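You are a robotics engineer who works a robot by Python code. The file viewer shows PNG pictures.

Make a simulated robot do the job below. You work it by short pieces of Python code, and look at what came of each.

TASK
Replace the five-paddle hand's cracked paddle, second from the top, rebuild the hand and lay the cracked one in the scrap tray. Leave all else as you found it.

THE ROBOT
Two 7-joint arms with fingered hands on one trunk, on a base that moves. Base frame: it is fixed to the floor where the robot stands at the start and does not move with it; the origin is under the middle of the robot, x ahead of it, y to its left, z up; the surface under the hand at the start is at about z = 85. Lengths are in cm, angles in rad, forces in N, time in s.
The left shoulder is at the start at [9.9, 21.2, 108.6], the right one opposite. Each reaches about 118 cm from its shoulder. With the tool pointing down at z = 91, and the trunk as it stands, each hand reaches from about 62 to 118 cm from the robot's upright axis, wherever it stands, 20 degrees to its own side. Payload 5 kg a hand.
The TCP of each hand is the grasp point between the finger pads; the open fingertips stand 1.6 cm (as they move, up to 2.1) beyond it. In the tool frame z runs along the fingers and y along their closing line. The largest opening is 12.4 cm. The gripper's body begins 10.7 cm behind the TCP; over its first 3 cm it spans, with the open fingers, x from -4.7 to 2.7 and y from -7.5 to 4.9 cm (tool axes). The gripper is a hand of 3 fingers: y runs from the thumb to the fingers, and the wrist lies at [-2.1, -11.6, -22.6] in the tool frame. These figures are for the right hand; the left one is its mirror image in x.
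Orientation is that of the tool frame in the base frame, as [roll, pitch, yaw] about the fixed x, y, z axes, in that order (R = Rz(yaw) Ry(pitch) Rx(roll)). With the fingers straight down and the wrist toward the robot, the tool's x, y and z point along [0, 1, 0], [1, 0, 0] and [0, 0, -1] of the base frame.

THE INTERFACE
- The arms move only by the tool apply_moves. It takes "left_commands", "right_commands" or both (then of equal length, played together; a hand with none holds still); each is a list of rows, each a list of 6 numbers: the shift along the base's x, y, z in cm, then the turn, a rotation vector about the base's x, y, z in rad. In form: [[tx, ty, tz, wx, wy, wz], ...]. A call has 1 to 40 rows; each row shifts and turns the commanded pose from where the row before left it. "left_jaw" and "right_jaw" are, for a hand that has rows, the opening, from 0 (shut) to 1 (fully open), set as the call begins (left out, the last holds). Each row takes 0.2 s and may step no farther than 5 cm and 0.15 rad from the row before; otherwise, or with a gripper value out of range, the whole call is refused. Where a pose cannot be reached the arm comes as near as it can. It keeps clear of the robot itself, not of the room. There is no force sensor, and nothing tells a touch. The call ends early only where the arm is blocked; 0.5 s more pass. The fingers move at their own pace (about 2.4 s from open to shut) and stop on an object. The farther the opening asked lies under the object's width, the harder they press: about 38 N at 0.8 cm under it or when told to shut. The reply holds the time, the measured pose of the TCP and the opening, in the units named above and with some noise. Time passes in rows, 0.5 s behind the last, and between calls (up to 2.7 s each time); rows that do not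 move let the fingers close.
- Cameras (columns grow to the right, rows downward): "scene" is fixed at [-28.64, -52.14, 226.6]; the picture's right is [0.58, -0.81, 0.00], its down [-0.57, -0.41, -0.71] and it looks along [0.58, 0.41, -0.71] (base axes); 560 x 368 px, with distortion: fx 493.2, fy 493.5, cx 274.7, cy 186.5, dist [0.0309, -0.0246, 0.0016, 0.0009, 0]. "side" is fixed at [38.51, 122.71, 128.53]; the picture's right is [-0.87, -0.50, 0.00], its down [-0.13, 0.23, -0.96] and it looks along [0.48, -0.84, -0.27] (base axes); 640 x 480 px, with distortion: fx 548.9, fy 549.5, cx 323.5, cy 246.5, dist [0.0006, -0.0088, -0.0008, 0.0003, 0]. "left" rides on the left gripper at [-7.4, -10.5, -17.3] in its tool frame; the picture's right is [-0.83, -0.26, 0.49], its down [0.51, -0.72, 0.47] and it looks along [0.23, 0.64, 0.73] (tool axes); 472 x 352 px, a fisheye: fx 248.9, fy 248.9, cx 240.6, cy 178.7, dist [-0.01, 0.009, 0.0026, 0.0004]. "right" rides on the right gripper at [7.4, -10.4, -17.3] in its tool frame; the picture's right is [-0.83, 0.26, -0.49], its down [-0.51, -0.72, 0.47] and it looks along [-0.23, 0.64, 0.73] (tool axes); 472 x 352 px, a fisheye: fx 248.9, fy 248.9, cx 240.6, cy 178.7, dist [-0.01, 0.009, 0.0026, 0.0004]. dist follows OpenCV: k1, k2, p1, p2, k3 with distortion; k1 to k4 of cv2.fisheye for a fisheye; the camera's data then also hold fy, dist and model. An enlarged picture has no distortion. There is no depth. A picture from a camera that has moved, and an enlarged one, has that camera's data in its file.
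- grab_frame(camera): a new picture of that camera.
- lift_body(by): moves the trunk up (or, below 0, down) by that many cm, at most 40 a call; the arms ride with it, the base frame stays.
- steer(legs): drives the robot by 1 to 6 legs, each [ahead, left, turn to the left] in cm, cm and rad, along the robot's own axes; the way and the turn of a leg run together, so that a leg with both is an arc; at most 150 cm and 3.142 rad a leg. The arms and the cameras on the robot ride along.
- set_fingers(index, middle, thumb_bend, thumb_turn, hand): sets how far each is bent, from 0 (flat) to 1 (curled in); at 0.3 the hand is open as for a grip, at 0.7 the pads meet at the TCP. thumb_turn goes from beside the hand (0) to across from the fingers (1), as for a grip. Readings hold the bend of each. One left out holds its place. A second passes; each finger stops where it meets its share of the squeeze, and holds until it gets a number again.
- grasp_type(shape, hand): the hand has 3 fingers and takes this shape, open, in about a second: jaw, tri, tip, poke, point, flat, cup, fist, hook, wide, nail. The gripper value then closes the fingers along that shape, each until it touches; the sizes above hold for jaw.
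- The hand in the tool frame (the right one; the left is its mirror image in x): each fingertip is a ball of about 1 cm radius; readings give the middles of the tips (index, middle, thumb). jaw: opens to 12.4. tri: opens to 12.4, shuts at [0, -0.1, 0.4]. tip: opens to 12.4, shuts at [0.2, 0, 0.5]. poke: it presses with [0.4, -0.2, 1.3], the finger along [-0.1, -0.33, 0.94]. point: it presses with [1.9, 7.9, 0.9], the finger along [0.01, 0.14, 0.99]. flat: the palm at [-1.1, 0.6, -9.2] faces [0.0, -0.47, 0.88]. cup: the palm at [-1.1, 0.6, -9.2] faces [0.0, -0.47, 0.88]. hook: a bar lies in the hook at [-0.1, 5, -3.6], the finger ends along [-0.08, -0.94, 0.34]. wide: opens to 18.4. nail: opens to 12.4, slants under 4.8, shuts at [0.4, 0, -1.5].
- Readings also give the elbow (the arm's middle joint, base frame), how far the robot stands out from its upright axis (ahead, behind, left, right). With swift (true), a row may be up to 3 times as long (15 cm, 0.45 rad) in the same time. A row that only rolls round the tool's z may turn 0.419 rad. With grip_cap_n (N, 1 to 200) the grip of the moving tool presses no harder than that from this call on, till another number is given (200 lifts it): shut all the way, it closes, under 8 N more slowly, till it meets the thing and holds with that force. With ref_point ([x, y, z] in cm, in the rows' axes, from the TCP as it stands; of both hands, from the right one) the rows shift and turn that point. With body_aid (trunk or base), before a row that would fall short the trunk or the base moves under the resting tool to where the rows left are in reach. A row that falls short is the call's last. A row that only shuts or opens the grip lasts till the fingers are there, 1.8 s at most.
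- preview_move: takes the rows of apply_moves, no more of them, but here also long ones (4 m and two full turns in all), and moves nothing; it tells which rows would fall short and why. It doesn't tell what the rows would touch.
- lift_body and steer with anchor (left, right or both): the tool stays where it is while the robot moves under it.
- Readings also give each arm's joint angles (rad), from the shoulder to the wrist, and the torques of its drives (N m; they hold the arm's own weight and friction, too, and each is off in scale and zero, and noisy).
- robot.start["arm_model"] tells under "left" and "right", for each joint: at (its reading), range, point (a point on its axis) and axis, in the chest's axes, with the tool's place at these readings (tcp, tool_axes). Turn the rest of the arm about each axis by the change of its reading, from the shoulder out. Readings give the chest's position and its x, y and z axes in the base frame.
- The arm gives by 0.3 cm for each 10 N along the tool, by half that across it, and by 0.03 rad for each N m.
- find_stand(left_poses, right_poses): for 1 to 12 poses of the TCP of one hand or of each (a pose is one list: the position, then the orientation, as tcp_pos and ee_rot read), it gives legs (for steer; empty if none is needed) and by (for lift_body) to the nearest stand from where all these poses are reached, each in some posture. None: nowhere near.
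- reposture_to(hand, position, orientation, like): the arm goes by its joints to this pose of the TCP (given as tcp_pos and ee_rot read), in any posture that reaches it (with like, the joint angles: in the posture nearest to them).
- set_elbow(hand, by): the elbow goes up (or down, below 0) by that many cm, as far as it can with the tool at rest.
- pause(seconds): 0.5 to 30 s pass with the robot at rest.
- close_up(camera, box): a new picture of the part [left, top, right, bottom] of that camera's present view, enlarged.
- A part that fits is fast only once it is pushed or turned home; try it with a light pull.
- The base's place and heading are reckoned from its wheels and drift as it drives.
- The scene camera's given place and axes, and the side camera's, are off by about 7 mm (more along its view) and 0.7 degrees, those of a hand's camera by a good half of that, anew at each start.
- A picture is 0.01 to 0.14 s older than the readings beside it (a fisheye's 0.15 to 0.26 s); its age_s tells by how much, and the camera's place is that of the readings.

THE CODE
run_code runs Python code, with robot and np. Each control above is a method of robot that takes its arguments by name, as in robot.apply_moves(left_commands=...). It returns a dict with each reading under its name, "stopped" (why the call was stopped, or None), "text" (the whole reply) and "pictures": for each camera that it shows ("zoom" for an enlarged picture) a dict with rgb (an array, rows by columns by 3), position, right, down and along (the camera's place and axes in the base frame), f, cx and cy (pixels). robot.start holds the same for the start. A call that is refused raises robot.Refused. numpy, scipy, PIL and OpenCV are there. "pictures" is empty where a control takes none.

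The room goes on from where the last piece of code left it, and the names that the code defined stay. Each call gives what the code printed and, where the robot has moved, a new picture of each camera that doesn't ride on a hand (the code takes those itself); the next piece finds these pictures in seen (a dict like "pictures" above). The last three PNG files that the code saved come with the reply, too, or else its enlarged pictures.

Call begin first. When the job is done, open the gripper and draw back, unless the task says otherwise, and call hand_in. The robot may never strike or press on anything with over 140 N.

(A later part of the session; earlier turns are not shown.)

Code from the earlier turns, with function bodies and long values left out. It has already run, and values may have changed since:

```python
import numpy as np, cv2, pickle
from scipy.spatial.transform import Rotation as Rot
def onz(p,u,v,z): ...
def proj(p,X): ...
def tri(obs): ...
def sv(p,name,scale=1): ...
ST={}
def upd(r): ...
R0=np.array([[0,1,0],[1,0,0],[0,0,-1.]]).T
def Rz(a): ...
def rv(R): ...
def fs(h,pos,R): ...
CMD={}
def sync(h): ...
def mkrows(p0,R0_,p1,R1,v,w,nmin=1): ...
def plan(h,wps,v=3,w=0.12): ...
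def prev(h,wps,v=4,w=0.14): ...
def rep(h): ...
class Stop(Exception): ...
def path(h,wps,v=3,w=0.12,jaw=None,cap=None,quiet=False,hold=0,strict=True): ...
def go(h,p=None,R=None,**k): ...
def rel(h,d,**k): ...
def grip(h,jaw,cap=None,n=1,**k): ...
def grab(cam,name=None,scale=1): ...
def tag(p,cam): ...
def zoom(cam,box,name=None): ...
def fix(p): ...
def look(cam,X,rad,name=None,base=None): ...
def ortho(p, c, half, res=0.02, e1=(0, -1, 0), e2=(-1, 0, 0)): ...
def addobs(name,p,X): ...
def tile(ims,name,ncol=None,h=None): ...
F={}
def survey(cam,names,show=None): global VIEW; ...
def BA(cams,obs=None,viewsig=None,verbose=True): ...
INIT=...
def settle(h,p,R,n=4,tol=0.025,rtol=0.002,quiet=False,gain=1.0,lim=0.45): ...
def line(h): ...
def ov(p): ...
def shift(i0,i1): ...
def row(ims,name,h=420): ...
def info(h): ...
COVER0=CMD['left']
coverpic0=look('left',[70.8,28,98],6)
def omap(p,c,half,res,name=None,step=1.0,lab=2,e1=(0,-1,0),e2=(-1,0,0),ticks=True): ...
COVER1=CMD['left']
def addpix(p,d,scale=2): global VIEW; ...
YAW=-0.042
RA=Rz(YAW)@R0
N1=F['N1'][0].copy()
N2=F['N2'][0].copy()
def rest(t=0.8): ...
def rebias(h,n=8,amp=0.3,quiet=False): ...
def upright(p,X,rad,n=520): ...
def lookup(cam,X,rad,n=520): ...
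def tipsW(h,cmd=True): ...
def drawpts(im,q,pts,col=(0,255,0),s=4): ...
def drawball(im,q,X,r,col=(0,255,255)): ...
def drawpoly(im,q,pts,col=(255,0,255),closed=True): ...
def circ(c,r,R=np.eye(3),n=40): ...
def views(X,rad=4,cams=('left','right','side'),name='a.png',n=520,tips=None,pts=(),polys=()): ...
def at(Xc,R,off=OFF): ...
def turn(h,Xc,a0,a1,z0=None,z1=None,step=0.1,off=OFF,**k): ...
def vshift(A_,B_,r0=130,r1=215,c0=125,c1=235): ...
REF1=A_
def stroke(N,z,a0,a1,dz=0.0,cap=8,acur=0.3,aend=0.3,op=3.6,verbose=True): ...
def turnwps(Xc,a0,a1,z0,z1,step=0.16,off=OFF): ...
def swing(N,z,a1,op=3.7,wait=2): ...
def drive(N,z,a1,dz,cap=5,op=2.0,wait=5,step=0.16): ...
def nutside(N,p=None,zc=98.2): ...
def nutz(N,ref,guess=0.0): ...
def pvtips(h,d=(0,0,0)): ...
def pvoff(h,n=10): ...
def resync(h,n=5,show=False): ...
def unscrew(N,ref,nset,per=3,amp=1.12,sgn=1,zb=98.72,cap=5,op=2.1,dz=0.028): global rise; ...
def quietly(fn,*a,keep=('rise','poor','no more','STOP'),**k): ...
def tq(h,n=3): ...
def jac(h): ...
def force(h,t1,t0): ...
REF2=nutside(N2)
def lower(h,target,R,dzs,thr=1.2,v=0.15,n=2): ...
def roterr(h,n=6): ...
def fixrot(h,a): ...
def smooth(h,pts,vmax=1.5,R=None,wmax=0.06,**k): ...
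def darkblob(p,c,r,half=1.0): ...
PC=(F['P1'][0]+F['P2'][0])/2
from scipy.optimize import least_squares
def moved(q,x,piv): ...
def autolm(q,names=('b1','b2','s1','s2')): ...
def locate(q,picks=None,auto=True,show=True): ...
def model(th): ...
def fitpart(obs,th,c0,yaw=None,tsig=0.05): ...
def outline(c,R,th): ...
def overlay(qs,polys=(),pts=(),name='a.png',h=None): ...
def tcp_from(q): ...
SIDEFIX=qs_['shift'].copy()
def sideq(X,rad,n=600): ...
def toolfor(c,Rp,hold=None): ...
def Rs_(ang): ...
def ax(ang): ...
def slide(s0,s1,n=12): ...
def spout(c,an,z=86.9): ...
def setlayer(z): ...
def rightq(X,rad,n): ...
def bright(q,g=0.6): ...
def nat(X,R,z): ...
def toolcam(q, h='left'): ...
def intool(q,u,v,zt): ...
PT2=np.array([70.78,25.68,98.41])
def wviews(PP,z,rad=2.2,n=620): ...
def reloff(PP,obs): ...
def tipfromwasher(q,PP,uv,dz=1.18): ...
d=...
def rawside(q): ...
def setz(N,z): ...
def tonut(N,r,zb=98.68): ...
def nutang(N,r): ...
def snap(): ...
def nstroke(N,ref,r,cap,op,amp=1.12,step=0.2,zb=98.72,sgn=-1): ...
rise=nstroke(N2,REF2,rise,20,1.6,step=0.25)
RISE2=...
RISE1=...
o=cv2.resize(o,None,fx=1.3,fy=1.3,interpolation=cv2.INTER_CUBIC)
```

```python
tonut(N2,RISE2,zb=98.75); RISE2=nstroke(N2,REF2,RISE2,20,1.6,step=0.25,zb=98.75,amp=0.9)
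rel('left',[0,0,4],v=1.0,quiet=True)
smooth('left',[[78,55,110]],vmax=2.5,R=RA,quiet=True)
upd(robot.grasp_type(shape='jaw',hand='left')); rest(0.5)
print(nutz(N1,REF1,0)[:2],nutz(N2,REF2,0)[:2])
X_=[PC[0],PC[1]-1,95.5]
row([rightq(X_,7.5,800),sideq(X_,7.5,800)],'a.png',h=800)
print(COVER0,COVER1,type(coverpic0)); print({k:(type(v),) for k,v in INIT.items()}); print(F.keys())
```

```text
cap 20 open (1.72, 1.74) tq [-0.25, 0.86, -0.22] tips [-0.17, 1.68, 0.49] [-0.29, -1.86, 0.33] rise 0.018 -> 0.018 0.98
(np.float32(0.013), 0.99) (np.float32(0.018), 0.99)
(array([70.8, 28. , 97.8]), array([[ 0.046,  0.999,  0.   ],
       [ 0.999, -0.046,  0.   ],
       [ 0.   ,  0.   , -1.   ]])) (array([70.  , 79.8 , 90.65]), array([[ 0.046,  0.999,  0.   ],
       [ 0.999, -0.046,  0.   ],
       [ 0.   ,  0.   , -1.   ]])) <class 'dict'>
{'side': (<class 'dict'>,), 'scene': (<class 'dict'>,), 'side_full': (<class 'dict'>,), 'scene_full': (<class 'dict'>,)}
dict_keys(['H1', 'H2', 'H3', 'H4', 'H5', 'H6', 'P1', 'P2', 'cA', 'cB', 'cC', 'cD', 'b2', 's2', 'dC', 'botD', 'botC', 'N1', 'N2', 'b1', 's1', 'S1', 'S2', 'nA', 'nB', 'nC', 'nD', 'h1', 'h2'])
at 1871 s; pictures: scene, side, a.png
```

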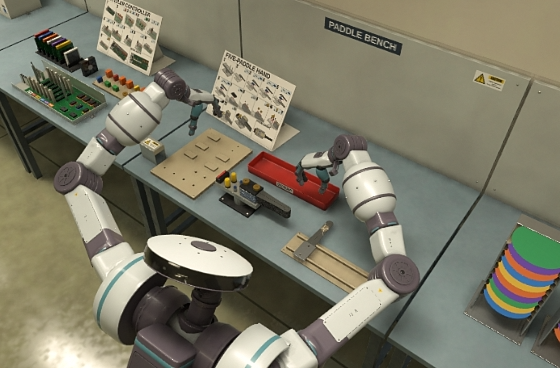

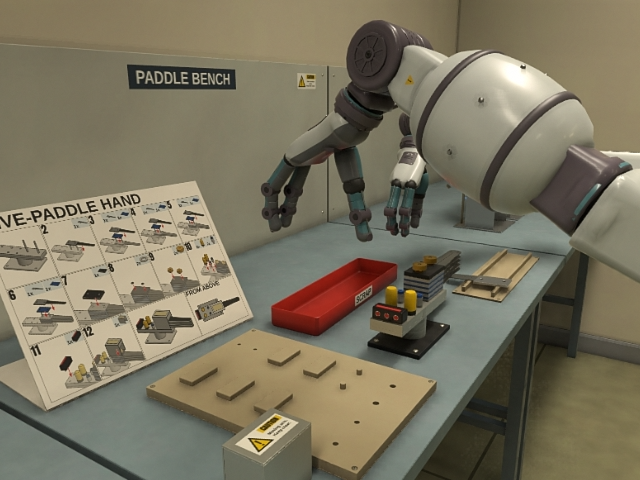

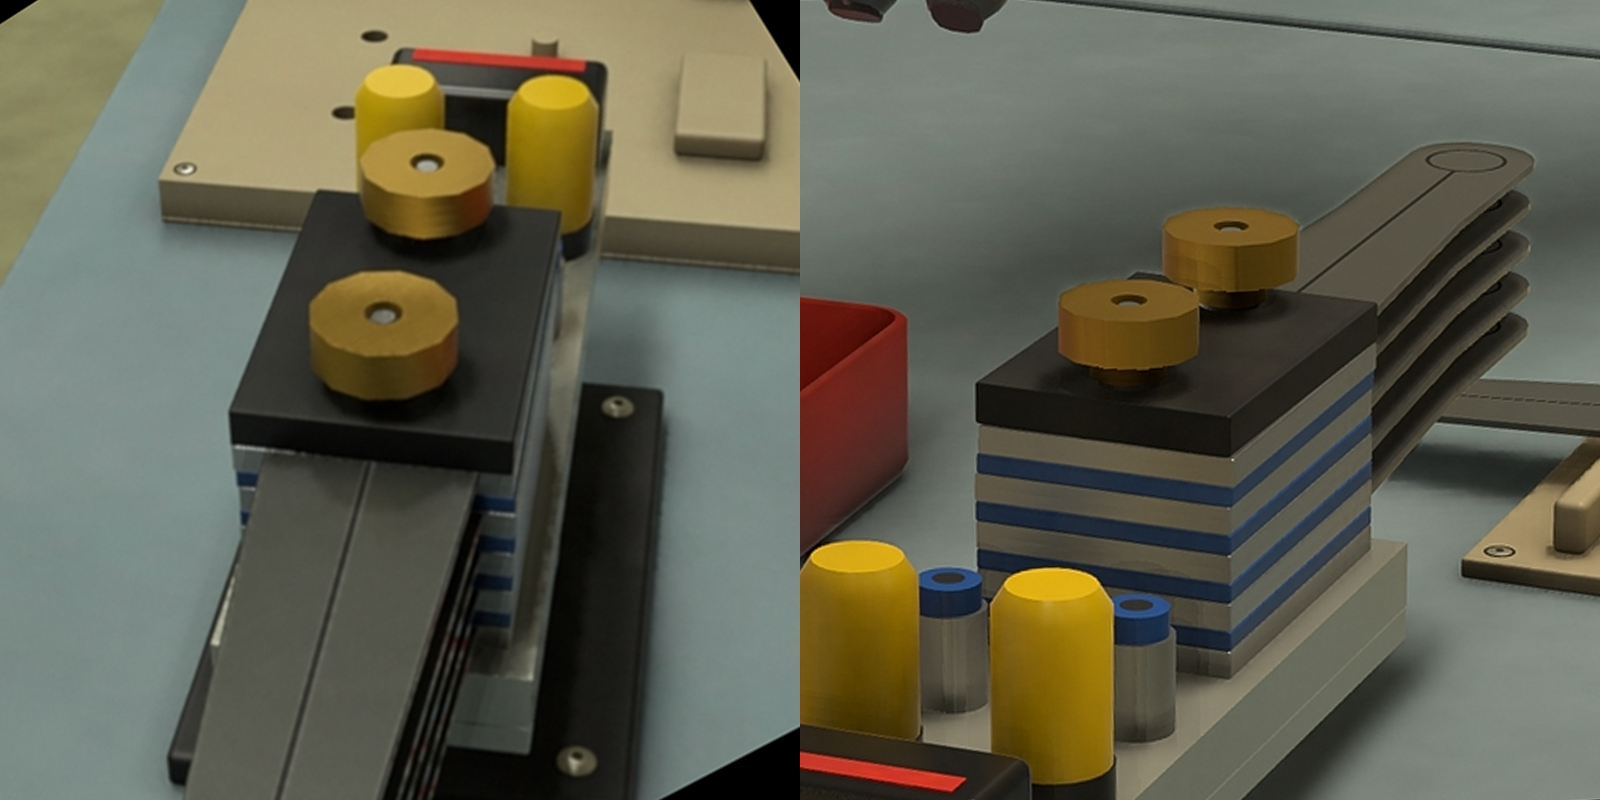

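```python
go('left',[70.2,79.85,104],RA,v=2.5,jaw=9/12.4,quiet=True); rest(0.6); resync('left',show=True)
CV1=lookup('left',[70.1,80,90],8,800); CV2=sideq([70.1,80,89],8,800)
row([CV1,CV2],'a.png',h=800)
row([INIT['side'],coverpic0],'b.png',h=700)
print({k:(np.round(v,2) if k!='rgb' else v.shape) for k,v in coverpic0.items() if k not in('cam','src')})
print({k:(np.round(v,2) if k!='rgb' else v.shape) for k,v in INIT['side'].items() if k not in('cam','src')})
for nm in ['V1','V2','V2b','Z','Z1','Z2','Z3','PL','V','G','P']:
    print(nm,d(globals()[nm]))
```

```text
resync left [-0.061 -0.052 -0.087]
{'position': array([ 60.5 ,  21.29, 115.04]), 'right': array([-0.29, -0.82, -0.5 ]), 'down': array([-0.7 ,  0.53, -0.48]), 'along': array([ 0.65,  0.21, -0.73]), 'f': np.float64(731.3), 'cx': np.float64(236.2), 'cy': np.float64(57.2), 'age_s': np.float64(0.2), 'rgb': (472, 472, 3), 'tcp': array([70.96, 28.08, 97.63]), 'R': array([[ 0.04,  1.  ,  0.  ],
       [ 1.  , -0.04,  0.  ],
       [ 0.  ,  0.  , -1.  ]]), 'pos0': array([ 60.26,  21.18, 115.05]), 'ax0': array([[-0.3 , -0.82, -0.5 ],
       [-0.7 ,  0.54, -0.47],
       [ 0.65,  0.21, -0.73]])}
{'position': array([ 38.51, 122.71, 128.53]), 'right': array([-0.87, -0.5 ,  0.  ]), 'down': array([-0.13,  0.24, -0.96]), 'along': array([ 0.48, -0.84, -0.27]), 'f': np.float64(3283.4), 'cx': np.float64(-218.3), 'cy': np.float64(21.7), 'age_s': np.float64(0.07), 'rgb': (480, 640, 3), 'pos0': array([ 38.51, 122.71, 128.53]), 'ax0': array([[-0.87, -0.5 ,  0.  ],
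       [-0.13,  0.23, -0.96],
       [ 0.48, -0.84, -0.27]])}
V1 ('pic', 'left', (472, 472, 3), [60.0, 41.0, 129.0], 424)
V2 ('pic', 'left', (472, 472, 3), [60.0, 24.0, 126.0], 678)
V2b ('pic', 'left', (472, 472, 3), [60.0, 24.0, 126.0], 721)
Z ('pic', 'left', (472, 472, 3), [49.0, 42.0, 133.0], 609)
Z1 ('pic', 'left', (472, 472, 3), [49.0, 42.0, 133.0], 609)
Z2 ('pic', None, (369, 560, 3), [-29.0, -52.0, 227.0], 2803)
Z3 ('pic', None, (480, 640, 3), [39.0, 123.0, 129.0], 2108)
PL [[['int', 'int', 'int'], (3, 3)], [['int', 'int', 'int'], (3, 3)], [['int', 'int', 'int'], (3, 3)], [['int', 'int', 'int'], (3, 3)], [['int', 'int', 'int'], (3, 3)], [['int', 'int', 'int'], (3, 3)]]
Traceback (most recent call last):
  File "code175", line 8, in <module>
    print(nm,d(globals()[nm]))
               ~~~~~~~~~^^^^
KeyError: 'V'
at 1877 s; pictures: scene, side, a.png, b.png
```

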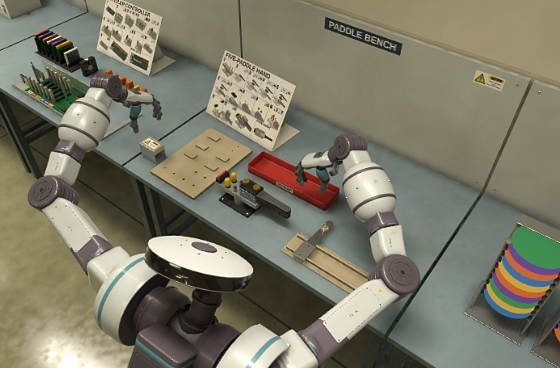

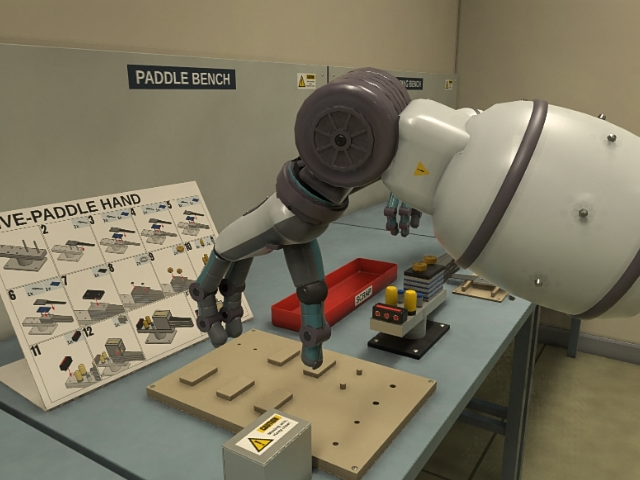

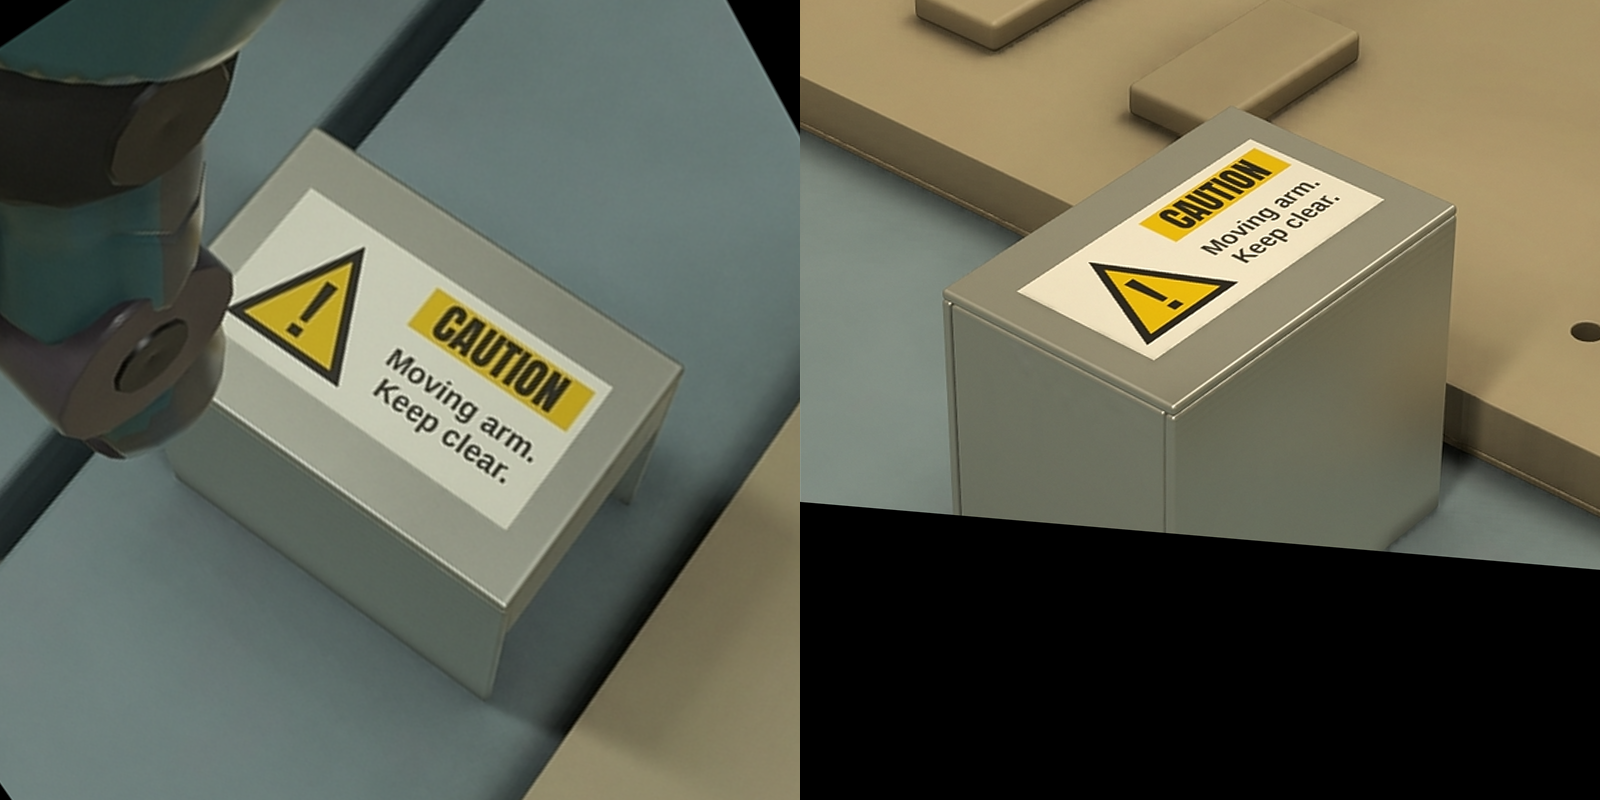

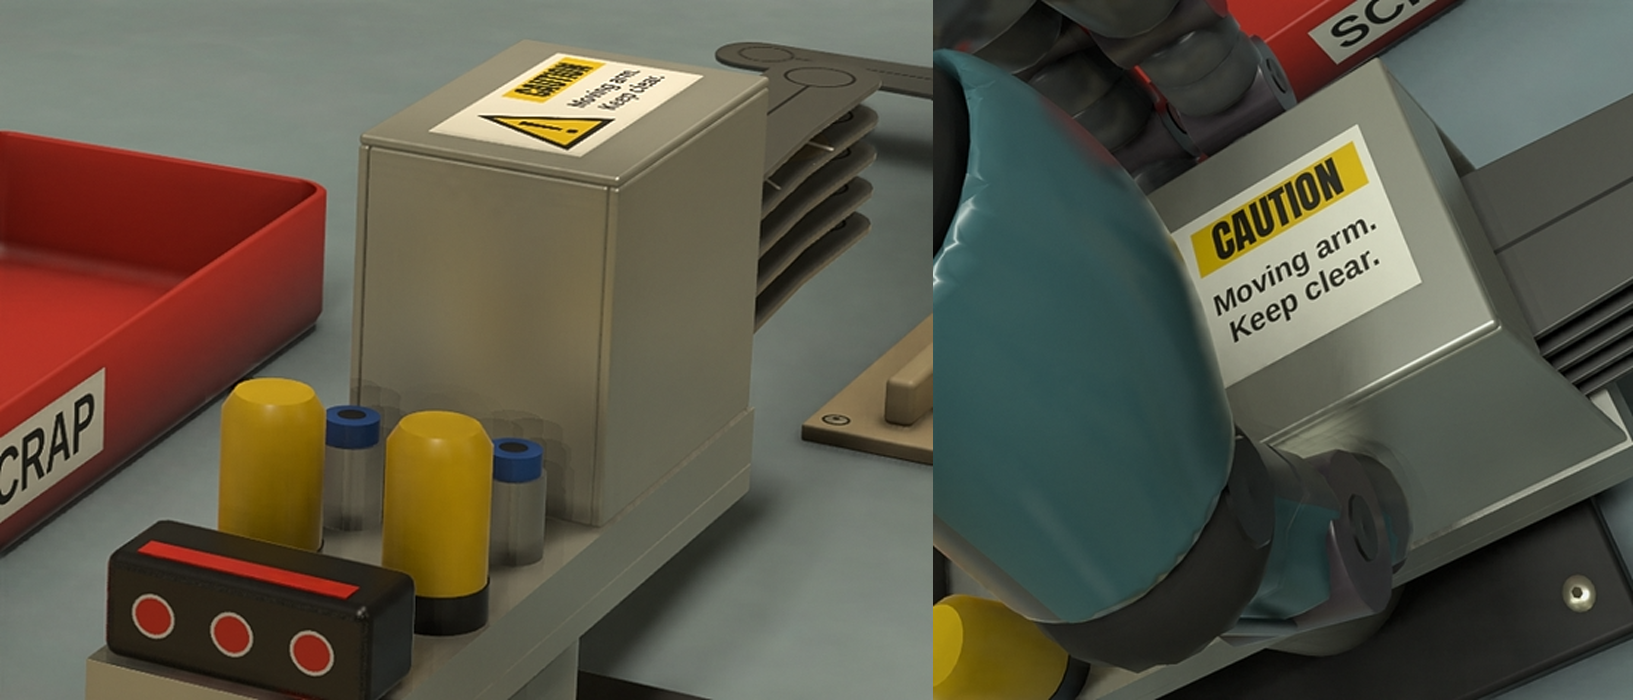

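```python
print({k:F[k][0] for k in ['cA','cB','cC','cD','dC','botC','botD']})
cur={}
for k,l,s in [('rf',(317,128),(144,292)),('ff',(683,368),(430,107)),('fn',(505,608),(656,208))]:
    r_=tri([(CV1,*l),(CV2,*s)]); print(k,r_, onz(CV1,*l,92.65)); cur[k]=onz(CV1,*l,92.65)
cc=(cur['rf']+cur['fn'])/2; e=cur['rf']-cur['ff']; yw=-np.arctan2(e[0],e[1]); e2=cur['ff']-cur['fn']; print(cc,yw,np.arctan2(e2[1],e2[0]),np.linalg.norm(e),np.linalg.norm(e2))
RCv=Rz(yw)@R0
pC=np.array([cc[0],cc[1],90.65])+RCv@np.array([-0.15,0,0])
print(pC)
go('left',pC+[0,0,5],RCv,v=1.5,quiet=True); rest(0.5); resync('left',show=True)
go('left',pC,RCv,v=0.8,quiet=True); rest(0.6); info('left')
row([lookup('left',[cc[0],cc[1],91],7,800),sideq([cc[0],cc[1],91],8,800)],'a.png',h=800)
```

```text
{'cA': array([73.529, 31.832, 96.941]), 'cB': array([73.205, 24.385, 96.918]), 'cC': array([68.277, 24.593, 96.916]), 'cD': array([68.603, 32.021, 96.947]), 'dC': array([67.738, 23.962, 91.897]), 'botC': array([68.293, 24.615, 91.986]), 'botD': array([68.585, 32.027, 92.05 ])}
rf (array([73.246, 84.051, 92.517]), array([0.11, 0.11])) [73.063 83.947 92.65 ]
ff (array([72.821, 75.46 , 92.531]), array([0.12, 0.12])) [72.638 75.408 92.65 ]
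fn (array([67.102, 75.726, 92.502]), array([0.1, 0.1])) [66.969 75.675 92.65 ]
[70.016 79.811 92.65 ] -0.04975235105020533 -0.047150691726168176 8.54959582497622 5.675622789337082
[70.009 79.661 90.65 ]
resync left [ 0.009  0.017 -0.017]
left open 8.98 tips [[-0.73, 5.41, 0.49], [1.63, 5.51, 0.47], [-0.01, -5.63, 0.42]] tq [17.73, 17.52, 17.76, 4.19, 0.35, 1.2, -0.05]
at 1881 s; pictures: scene, side, a.png
```

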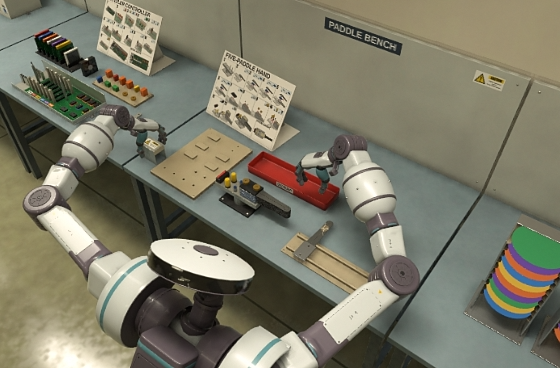

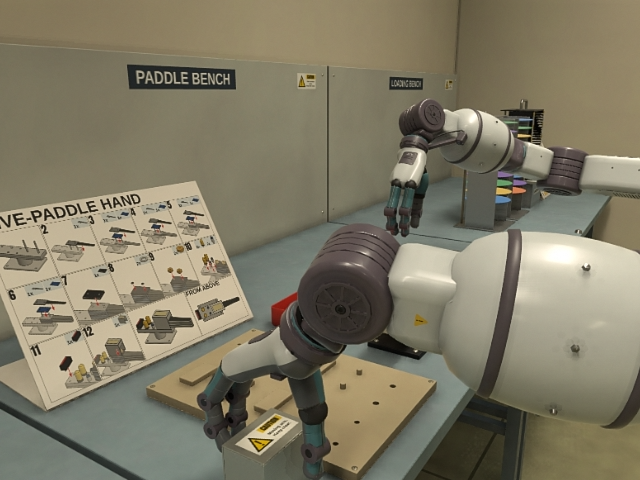

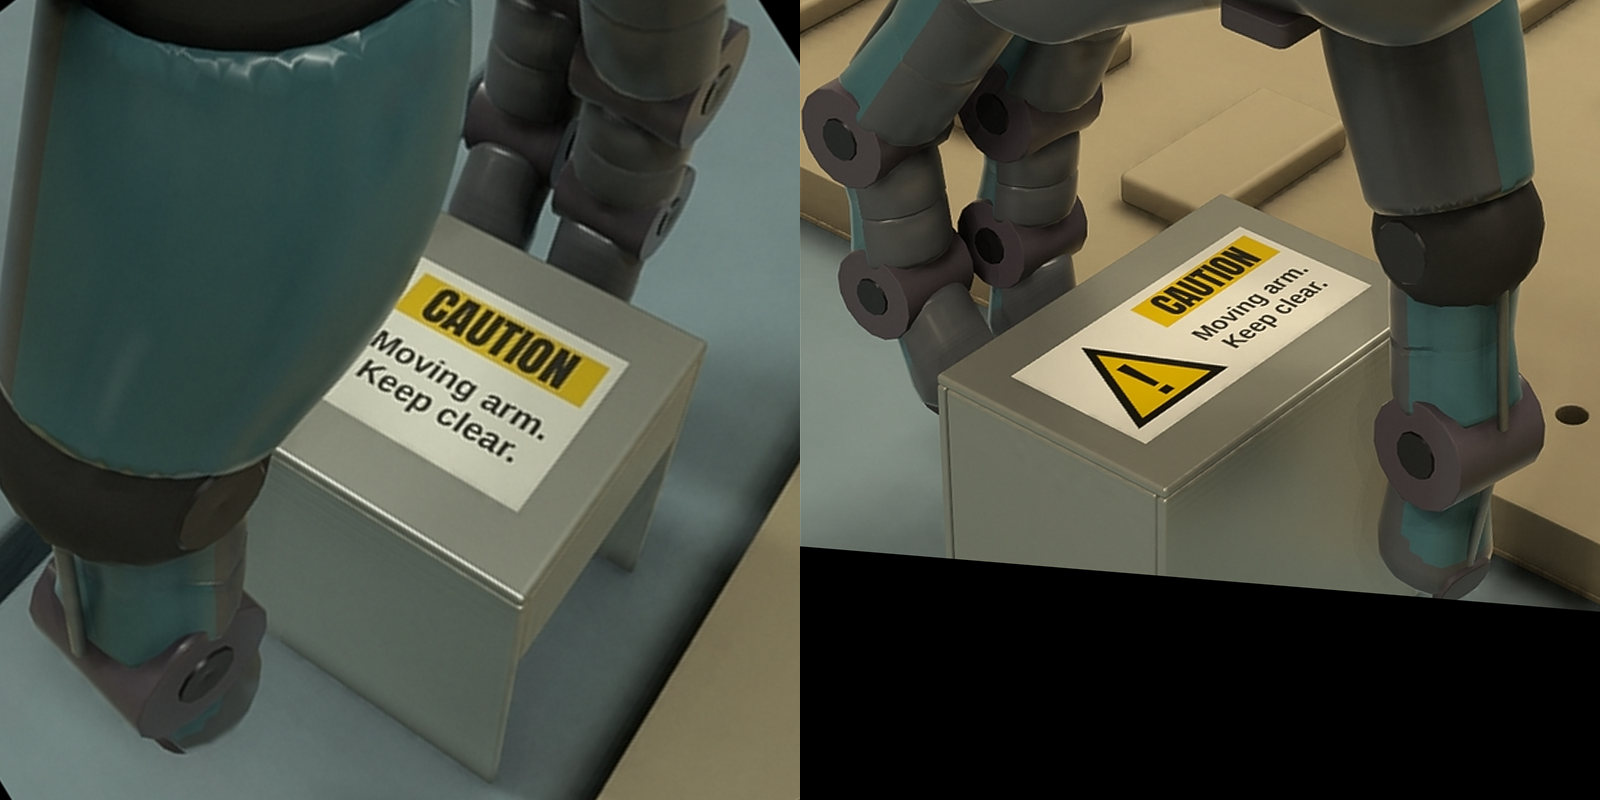

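```python
rel('left',[0,0.3,0],v=0.3,quiet=True)
grip('left',0.0,cap=20,n=8,quiet=True); rest(0.5); info('left')
pC=CMD['left'][0].copy()
g0=lookup('left',[cc[0],cc[1],91],7,700)
smooth('left',[pC+[0,0,4]],vmax=0.8,quiet=True); rest(0.5); info('left')
row([g0,lookup('left',[cc[0],cc[1],95],7,700),sideq([cc[0],cc[1],94],8,700)],'a.png',h=620)
```

```text
left open 5.12 tips [[-0.93, 3.41, 0.49], [1.61, 3.58, 0.48], [-0.02, -3.77, 0.32]] tq [18.05, 17.27, 18.14, 3.91, 0.37, 1.15, -0.05]
left open 5.11 tips [[-0.93, 3.41, 0.49], [1.61, 3.58, 0.48], [0.02, -3.81, 0.43]] tq [18.47, 15.95, 18.28, 4.95, 0.46, 1.33, -0.08]
at 1888 s; pictures: scene, side, a.png
```

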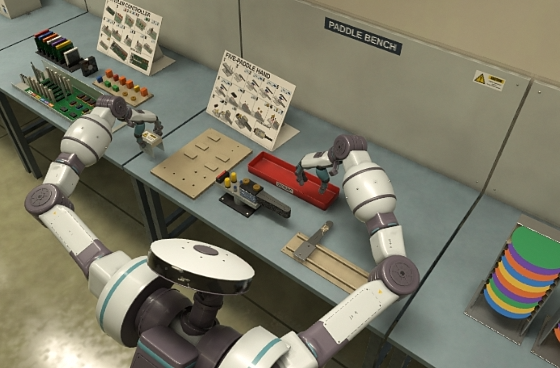

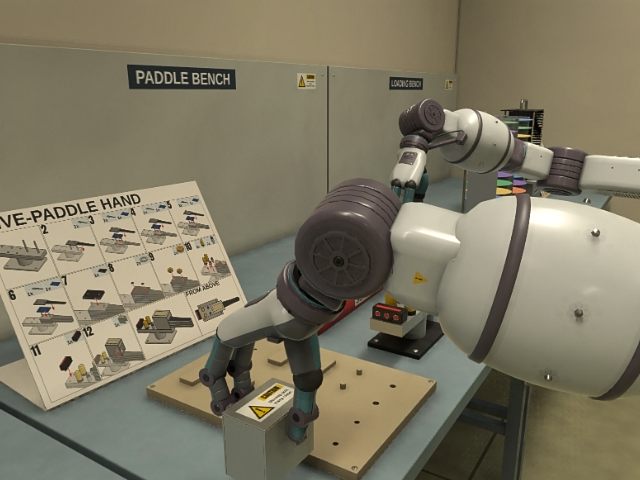

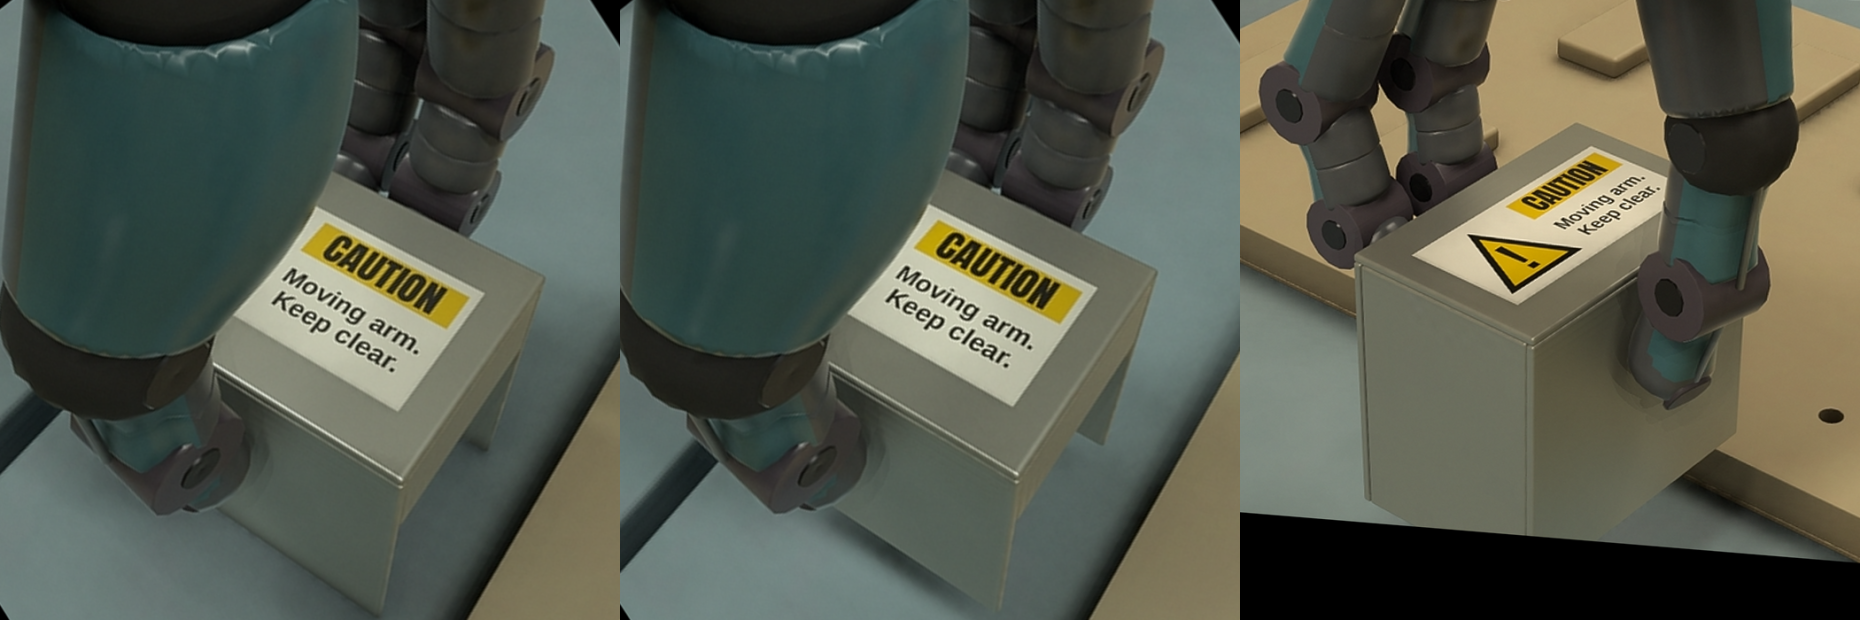

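```python
RCo=Rz(YAW)@R0
hold=RCv.T@(pC-np.array([cc[0],cc[1],pC[2]]))
pH=np.array([PC[0],PC[1],104.85])+RCo@hold
smooth('left',[[70.5,56,105.5],pH+[0,0,0.6],pH],vmax=2.2,R=RCo,quiet=True); rest(0.6); resync('left',show=True); info('left')
qi=moved(zoom('side',[360,243,467,323]),SIDEFIX,np.array([70.9,28.2,97.0]))
s_=480/700
for k,uv in {'rf':(360,137),'rn':(617,180),'fn':(768,77),'ff':(524,41)}.items(): print(k,onz(qi,uv[0]*s_,uv[1]*s_,99.65))
print('bottom rn',onz(qi,603*s_,526*s_,92.0),'fn',onz(qi,749*s_,412*s_,91.95))
X_=[PC[0],PC[1],101.5]
a=[lookup('left',[PC[0]-1,PC[1]-2,100],8,900),rightq(X_,8,900),sideq(X_,8,900)]
row([bright(a[1],0.8),bright(a[2],0.8)],'a.png',h=900); sv(bright(a[0],0.8),'b.png')
```

```text
resync left [0.058 0.112 0.1  ]
left open 5.12 tips [[-0.88, 3.37, 0.55], [1.43, 3.47, 0.5], [0.08, -3.79, 0.28]] tq [26.9, 2.91, 16.92, 0.89, -0.99, 1.1, -0.09]
rf [73.828 32.708 99.65 ]
rn [68.146 32.999 99.65 ]
fn [67.748 24.315 99.65 ]
ff [73.389 24.124 99.65 ]
bottom rn [68.211 32.612 92.   ] fn [67.712 24.416 91.95 ]
at 1897 s; pictures: scene, side, a.png, b.png
```

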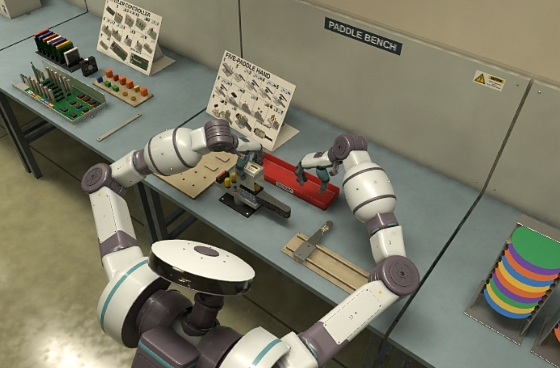

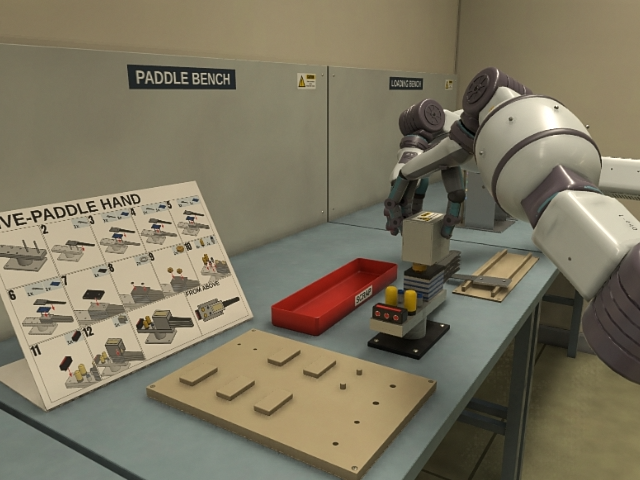

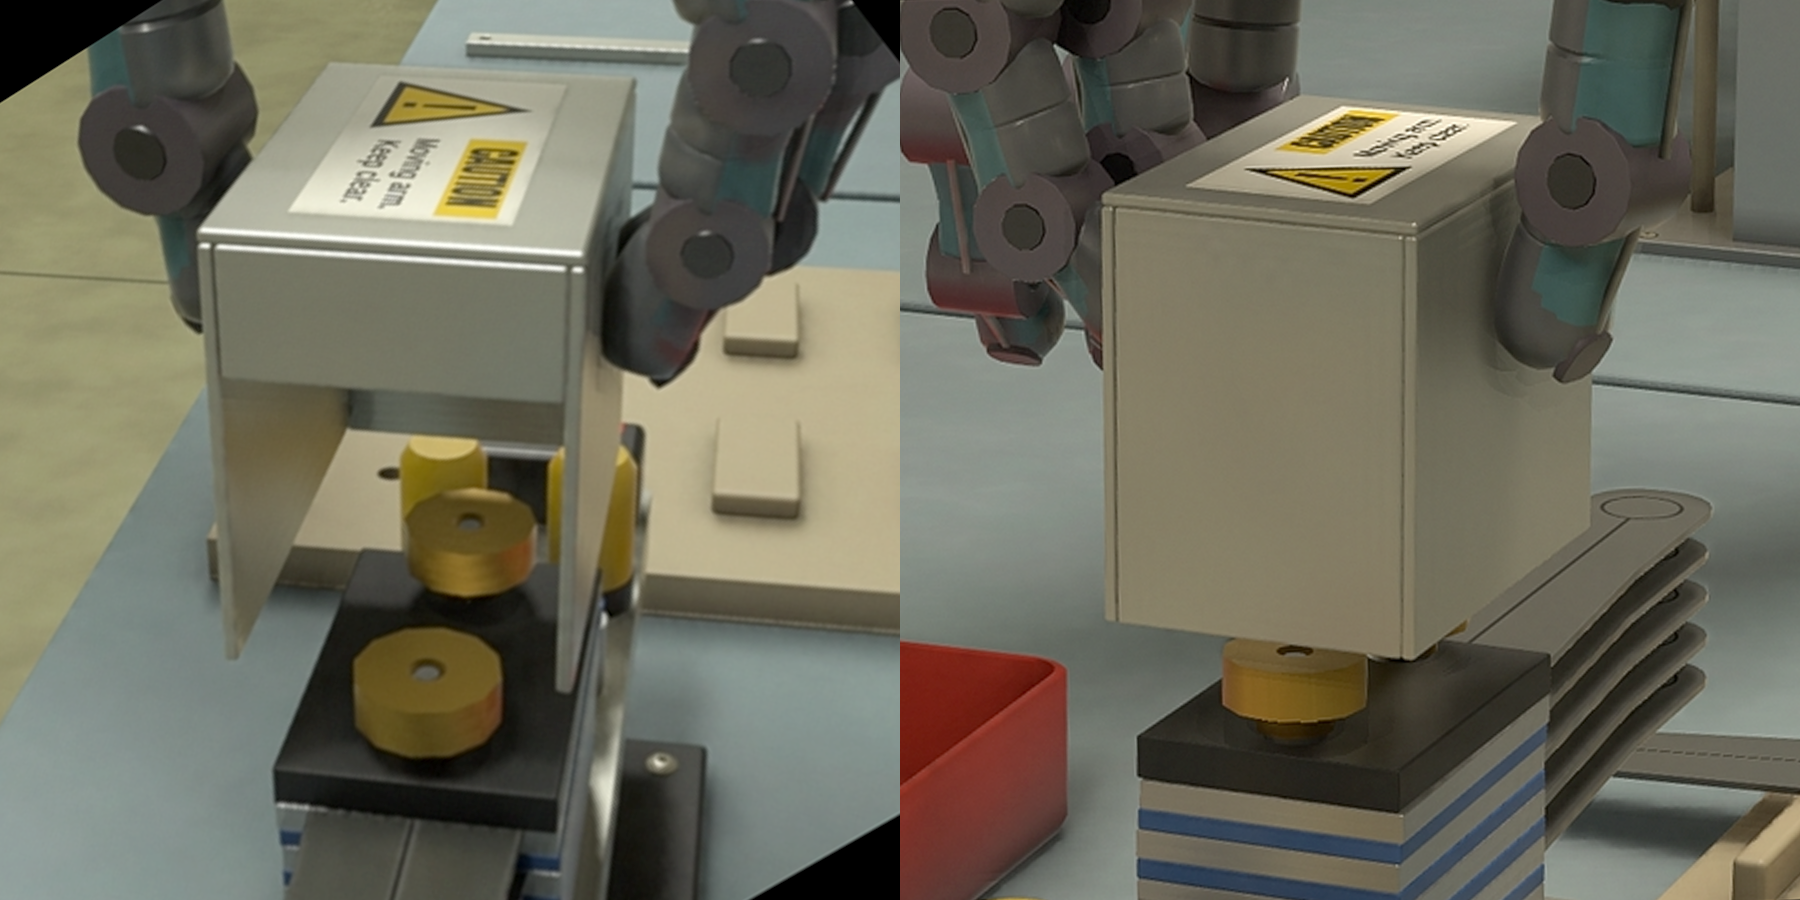

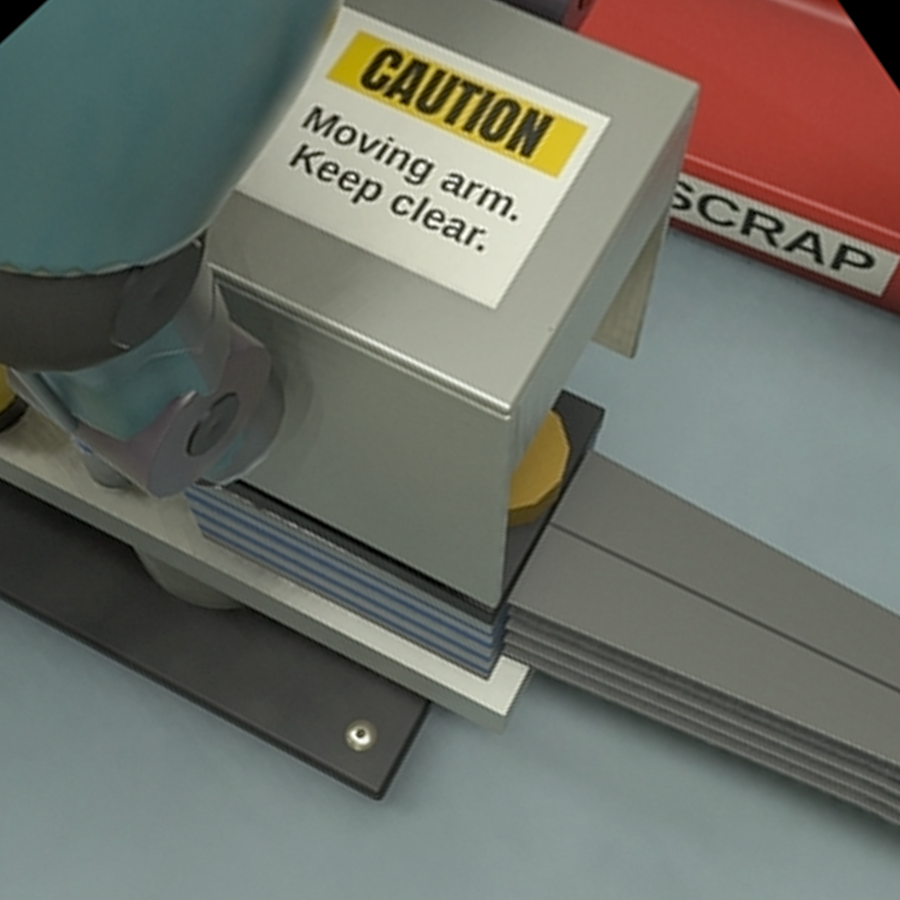

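```python
CW,CL,CH=5.68,8.55,7.65
def cmodel(k):  # letters: r/f rear(+y)/front, f/n far(+x)/near, t/b top/bottom; origin at the bottom centre
    return np.array([CW/2*(1 if k[1]=='f' else -1),CL/2*(1 if k[0]=='r' else -1),CH if k[2]=='t' else 0])
def fitcover(obs,c0,fixrot=False,fixz=None):
    def res(x):
        R_=Rot.from_rotvec(x[3:]).as_matrix()@Rz(YAW); r=[]
        for q,pk in obs:
            for k,uv in pk.items():
                X=x[:3]+R_@cmodel(k); r+=list((np.ravel(proj(q,X))[:2]-uv)*np.linalg.norm(X-q['position'])/q['f'])
        if fixrot: r+=list(100*x[3:5])
        if fixz is not None: r.append(10*(x[2]-fixz))
        return np.array(r)
    s=least_squares(res,np.r_[c0,0,0,0]); print('cover bottom centre',s.x[:3],'rot mrad',s.x[3:]*1e3,'resid',np.round(np.hypot(*s.fun[:2*sum(len(p) for _,p in obs)].reshape(-1,2).T),2))
    return s.x[:3],Rot.from_rotvec(s.x[3:]).as_matrix()@Rz(YAW)
def cbox(c,R_):
    P_=lambda *ks:np.array([c+R_@cmodel(k) for k in ks])
    return [P_('rft','rnt','fnt','fft','rft'),P_('rfb','rnb','fnb','ffb','rfb')]
c_i,R_i=fitcover([(qi,{k:np.array(uv)*s_ for k,uv in {'rft':(360,137),'rnt':(617,180),'fnt':(768,77),'fft':(524,41),'rnb':(603,526),'fnb':(749,412)}.items()})],[PC[0],PC[1],92],fixrot=True)
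ql=locate(a[0],{'cB':(605,408),'dC':(530,664),'botC':(487,679)},auto=False)
qr=locate(a[1],{'cC':(275,768),'cB':(558,796),'cD':(362,549),'N2':(427,669),'N1':(469,521)},auto=False)
qs_=locate(a[2],{'cA':(237,735),'cD':(501,771),'cC':(651,653)},auto=False)
cT,RT=fitcover([(ql,{'fft':(698,84),'fnt':(510,405),'fnb':(499,607),'ffb':(635,358)}),
 (qr,{'fnt':(198,234),'fft':(585,256),'rnt':(329,63),'rft':(637,76),'fnb':(226,659),'ffb':(573,692)}),
 (qs_,{'rft':(202,196),'rnt':(518,223),'fft':(401,96),'rfb':(207,620),'rnb':(514,659),'fnb':(690,526)})],[PC[0],PC[1],99.2])
print('plate centre',np.mean([F[k][0] for k in ['cA','cB','cC','cD']],0))
```

```text
cover bottom centre [70.859 28.258 91.919] rot mrad [ 0.021  0.05  -8.469] resid [0.05 0.03 0.03 0.01 0.11 0.08]
left camera shift [-1.076 -0.1    1.663] [ -3.816  14.464 -13.113] {'cB': [0.03, -0.11], 'dC': [-0.29, 0.55], 'botC': [0.26, -0.42]}
right camera shift [-0.014  0.024  0.036] [-0.864  0.143  2.861] {'cC': [0.01, 0.01], 'cB': [0.0, 0.0], 'cD': [-0.02, -0.0], 'N2': [-0.01, -0.01], 'N1': [0.02, 0.01]}
side camera shift [ 0.069 -0.136 -0.074] [-0.602  3.591  8.267] {'cA': [0.04, 0.02], 'cD': [-0.0, -0.02], 'cC': [-0.04, -0.0]}
cover bottom centre [70.66  28.526 99.296] rot mrad [ -9.857   8.039 -12.71 ] resid [0.47 0.18 0.36 0.11 0.17 0.06 0.07 0.13 0.08 0.15 0.06 0.08 0.07 0.08 0.02 0.01]
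plate centre [70.903 28.208 96.931]
at 1897 s; pictures: none, as the robot has not moved
```

```python
ql=locate(a[0],{'cB':(605,408),'dC':(503,712),'botC':(487,679)},auto=False)
cT,RT=fitcover([(ql,{'fft':(698,84),'fnt':(510,405),'fnb':(499,607),'ffb':(635,358)}),
 (qr,{'fnt':(198,234),'fft':(585,256),'rnt':(329,63),'rft':(637,76),'fnb':(226,659),'ffb':(573,692)}),
 (a[2],{'rft':(202,196),'rnt':(518,223),'fft':(401,96),'rfb':(207,620),'rnb':(514,659),'fnb':(690,526)})],[PC[0],PC[1],99.2])
cT2,RT2=fitcover([(qr,{'fnt':(198,234),'fft':(585,256),'rnt':(329,63),'rft':(637,76),'fnb':(226,659),'ffb':(573,692)}),
 (a[2],{'rft':(202,196),'rnt':(518,223),'fft':(401,96),'rfb':(207,620),'rnb':(514,659),'fnb':(690,526)})],[PC[0],PC[1],99.2])
print(CMD['left'][0])
```

```text
left camera shift [-0.219  0.007  0.028] [-3.359  0.488  2.737] {'cB': [-0.02, -0.01], 'dC': [0.01, 0.03], 'botC': [0.01, -0.02]}
cover bottom centre [70.694 28.478 99.299] rot mrad [ -5.281   0.855 -13.588] resid [0.08 0.06 0.07 0.08 0.09 0.06 0.06 0.12 0.04 0.12 0.07 0.05 0.06 0.06 0.01 0.08]
cover bottom centre [70.707 28.472 99.3  ] rot mrad [ -2.092  -0.468 -13.915] resid [0.07 0.05 0.05 0.11 0.05 0.11 0.1  0.06 0.05 0.04 0.01 0.1 ]
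[ 70.935  28.486 104.95 ]
at 1897 s; pictures: none, as the robot has not moved
```

```python
RFIX=qr['shift']
HOLD=(CMD['left'][1].T@(cT-CMD['left'][0]),CMD['left'][1].T@RT)
RPc=Rz(YAW-0.002); cG=np.array([70.89,28.23,97.3]); pG,RGo=toolfor(cG,RPc)
go('left',pG+[0,0,1.6],RGo,v=0.2,quiet=True); go('left',pG,RGo,v=0.25,quiet=True); rest(0.6); info('left')
X_=[PC[0],PC[1],99]
a=[rightq(X_,7.5,900),sideq(X_,7.5,900)]
overlay(a,cbox(cG,RPc))
```

```text
left open 5.11 tips [[-0.88, 3.37, 0.55], [1.43, 3.47, 0.5], [-0.03, -3.82, 0.33]] tq [27.27, 3.64, 17.32, 1.02, -1.02, 1.13, -0.09]
at 1901 s; pictures: scene, side, a.png
```

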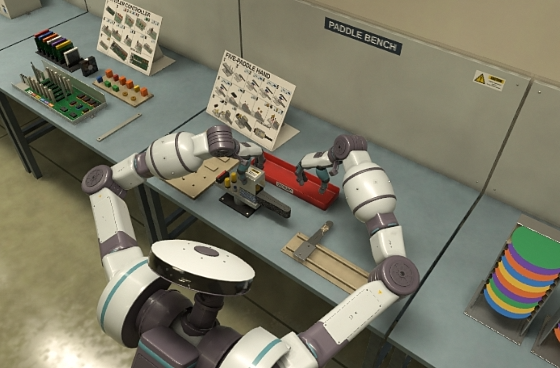

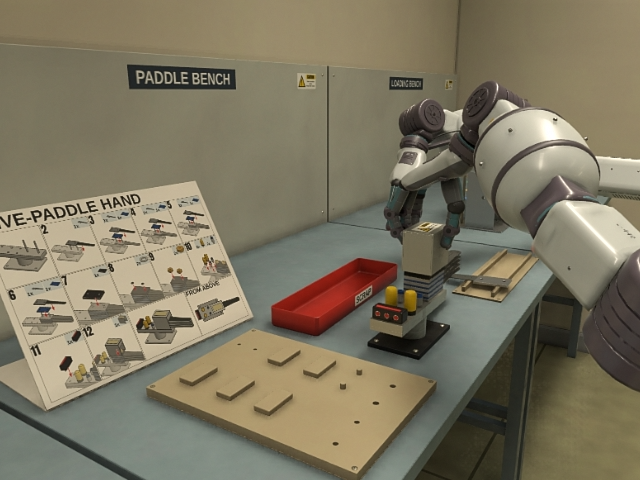

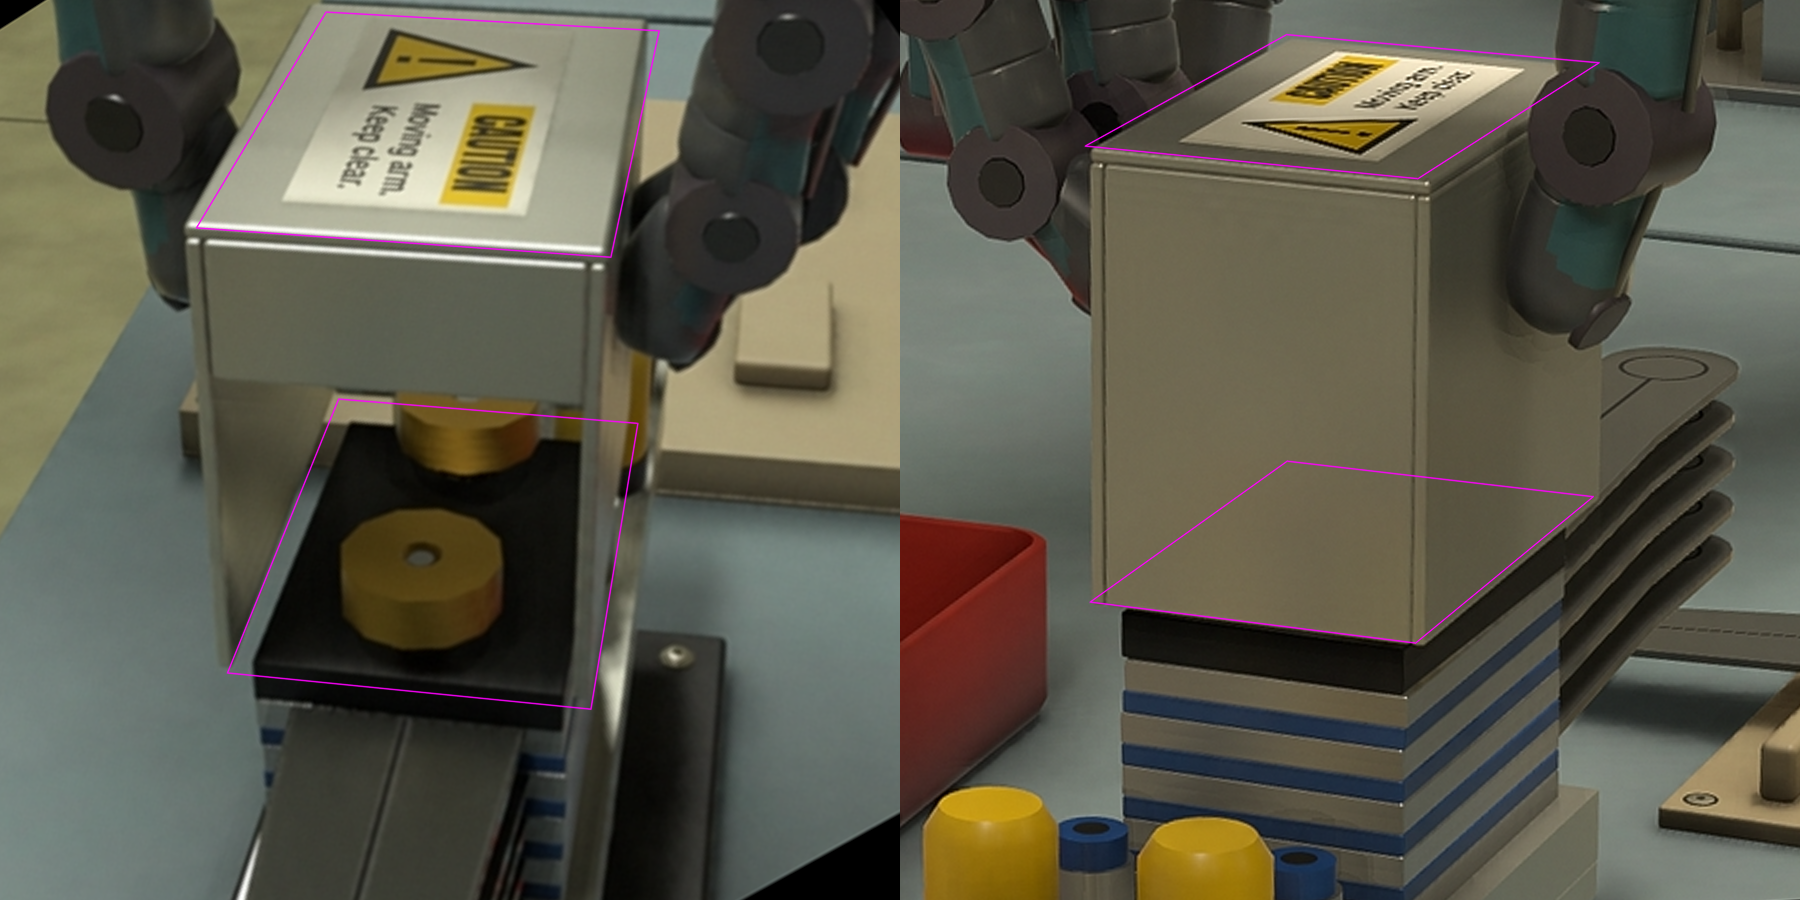

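```python
pG2=pG+[0.12,-0.11,0]
go('left',pG2,RGo,v=0.06,quiet=True)
r_=lower('left',pG2,RGo,(-0.5,-1.0,-2.0,-3.2),thr=2.0,v=0.2,n=1); print(r_)
d_=CMD['left'][0]-pG2
X_=[PC[0],PC[1],96.5]
a=[rightq(X_,7.5,900),sideq(X_,7.5,900)]
overlay(a,cbox(cG+d_,RPc)); info('left')
```

```text
dz -0.5 F [ 0.301 -0.076 -0.368] meas z 102.45
dz -1.0 F [ 0.487 -0.048 -0.581] meas z 101.99
dz -2.0 F [-0.269  0.072 -0.49 ] meas z 101.03
dz -3.2 F [ 0.164 -0.274 -0.862] meas z 99.7
None
left open 4.7 tips [[-0.8, 3.16, 0.37], [1.46, 3.23, 0.36], [-0.02, -3.39, 0.3]] tq [27.32, 5.2, 17.42, 1.54, -1.1, 1.15, -0.09]
at 1909 s; pictures: scene, side, a.png
```

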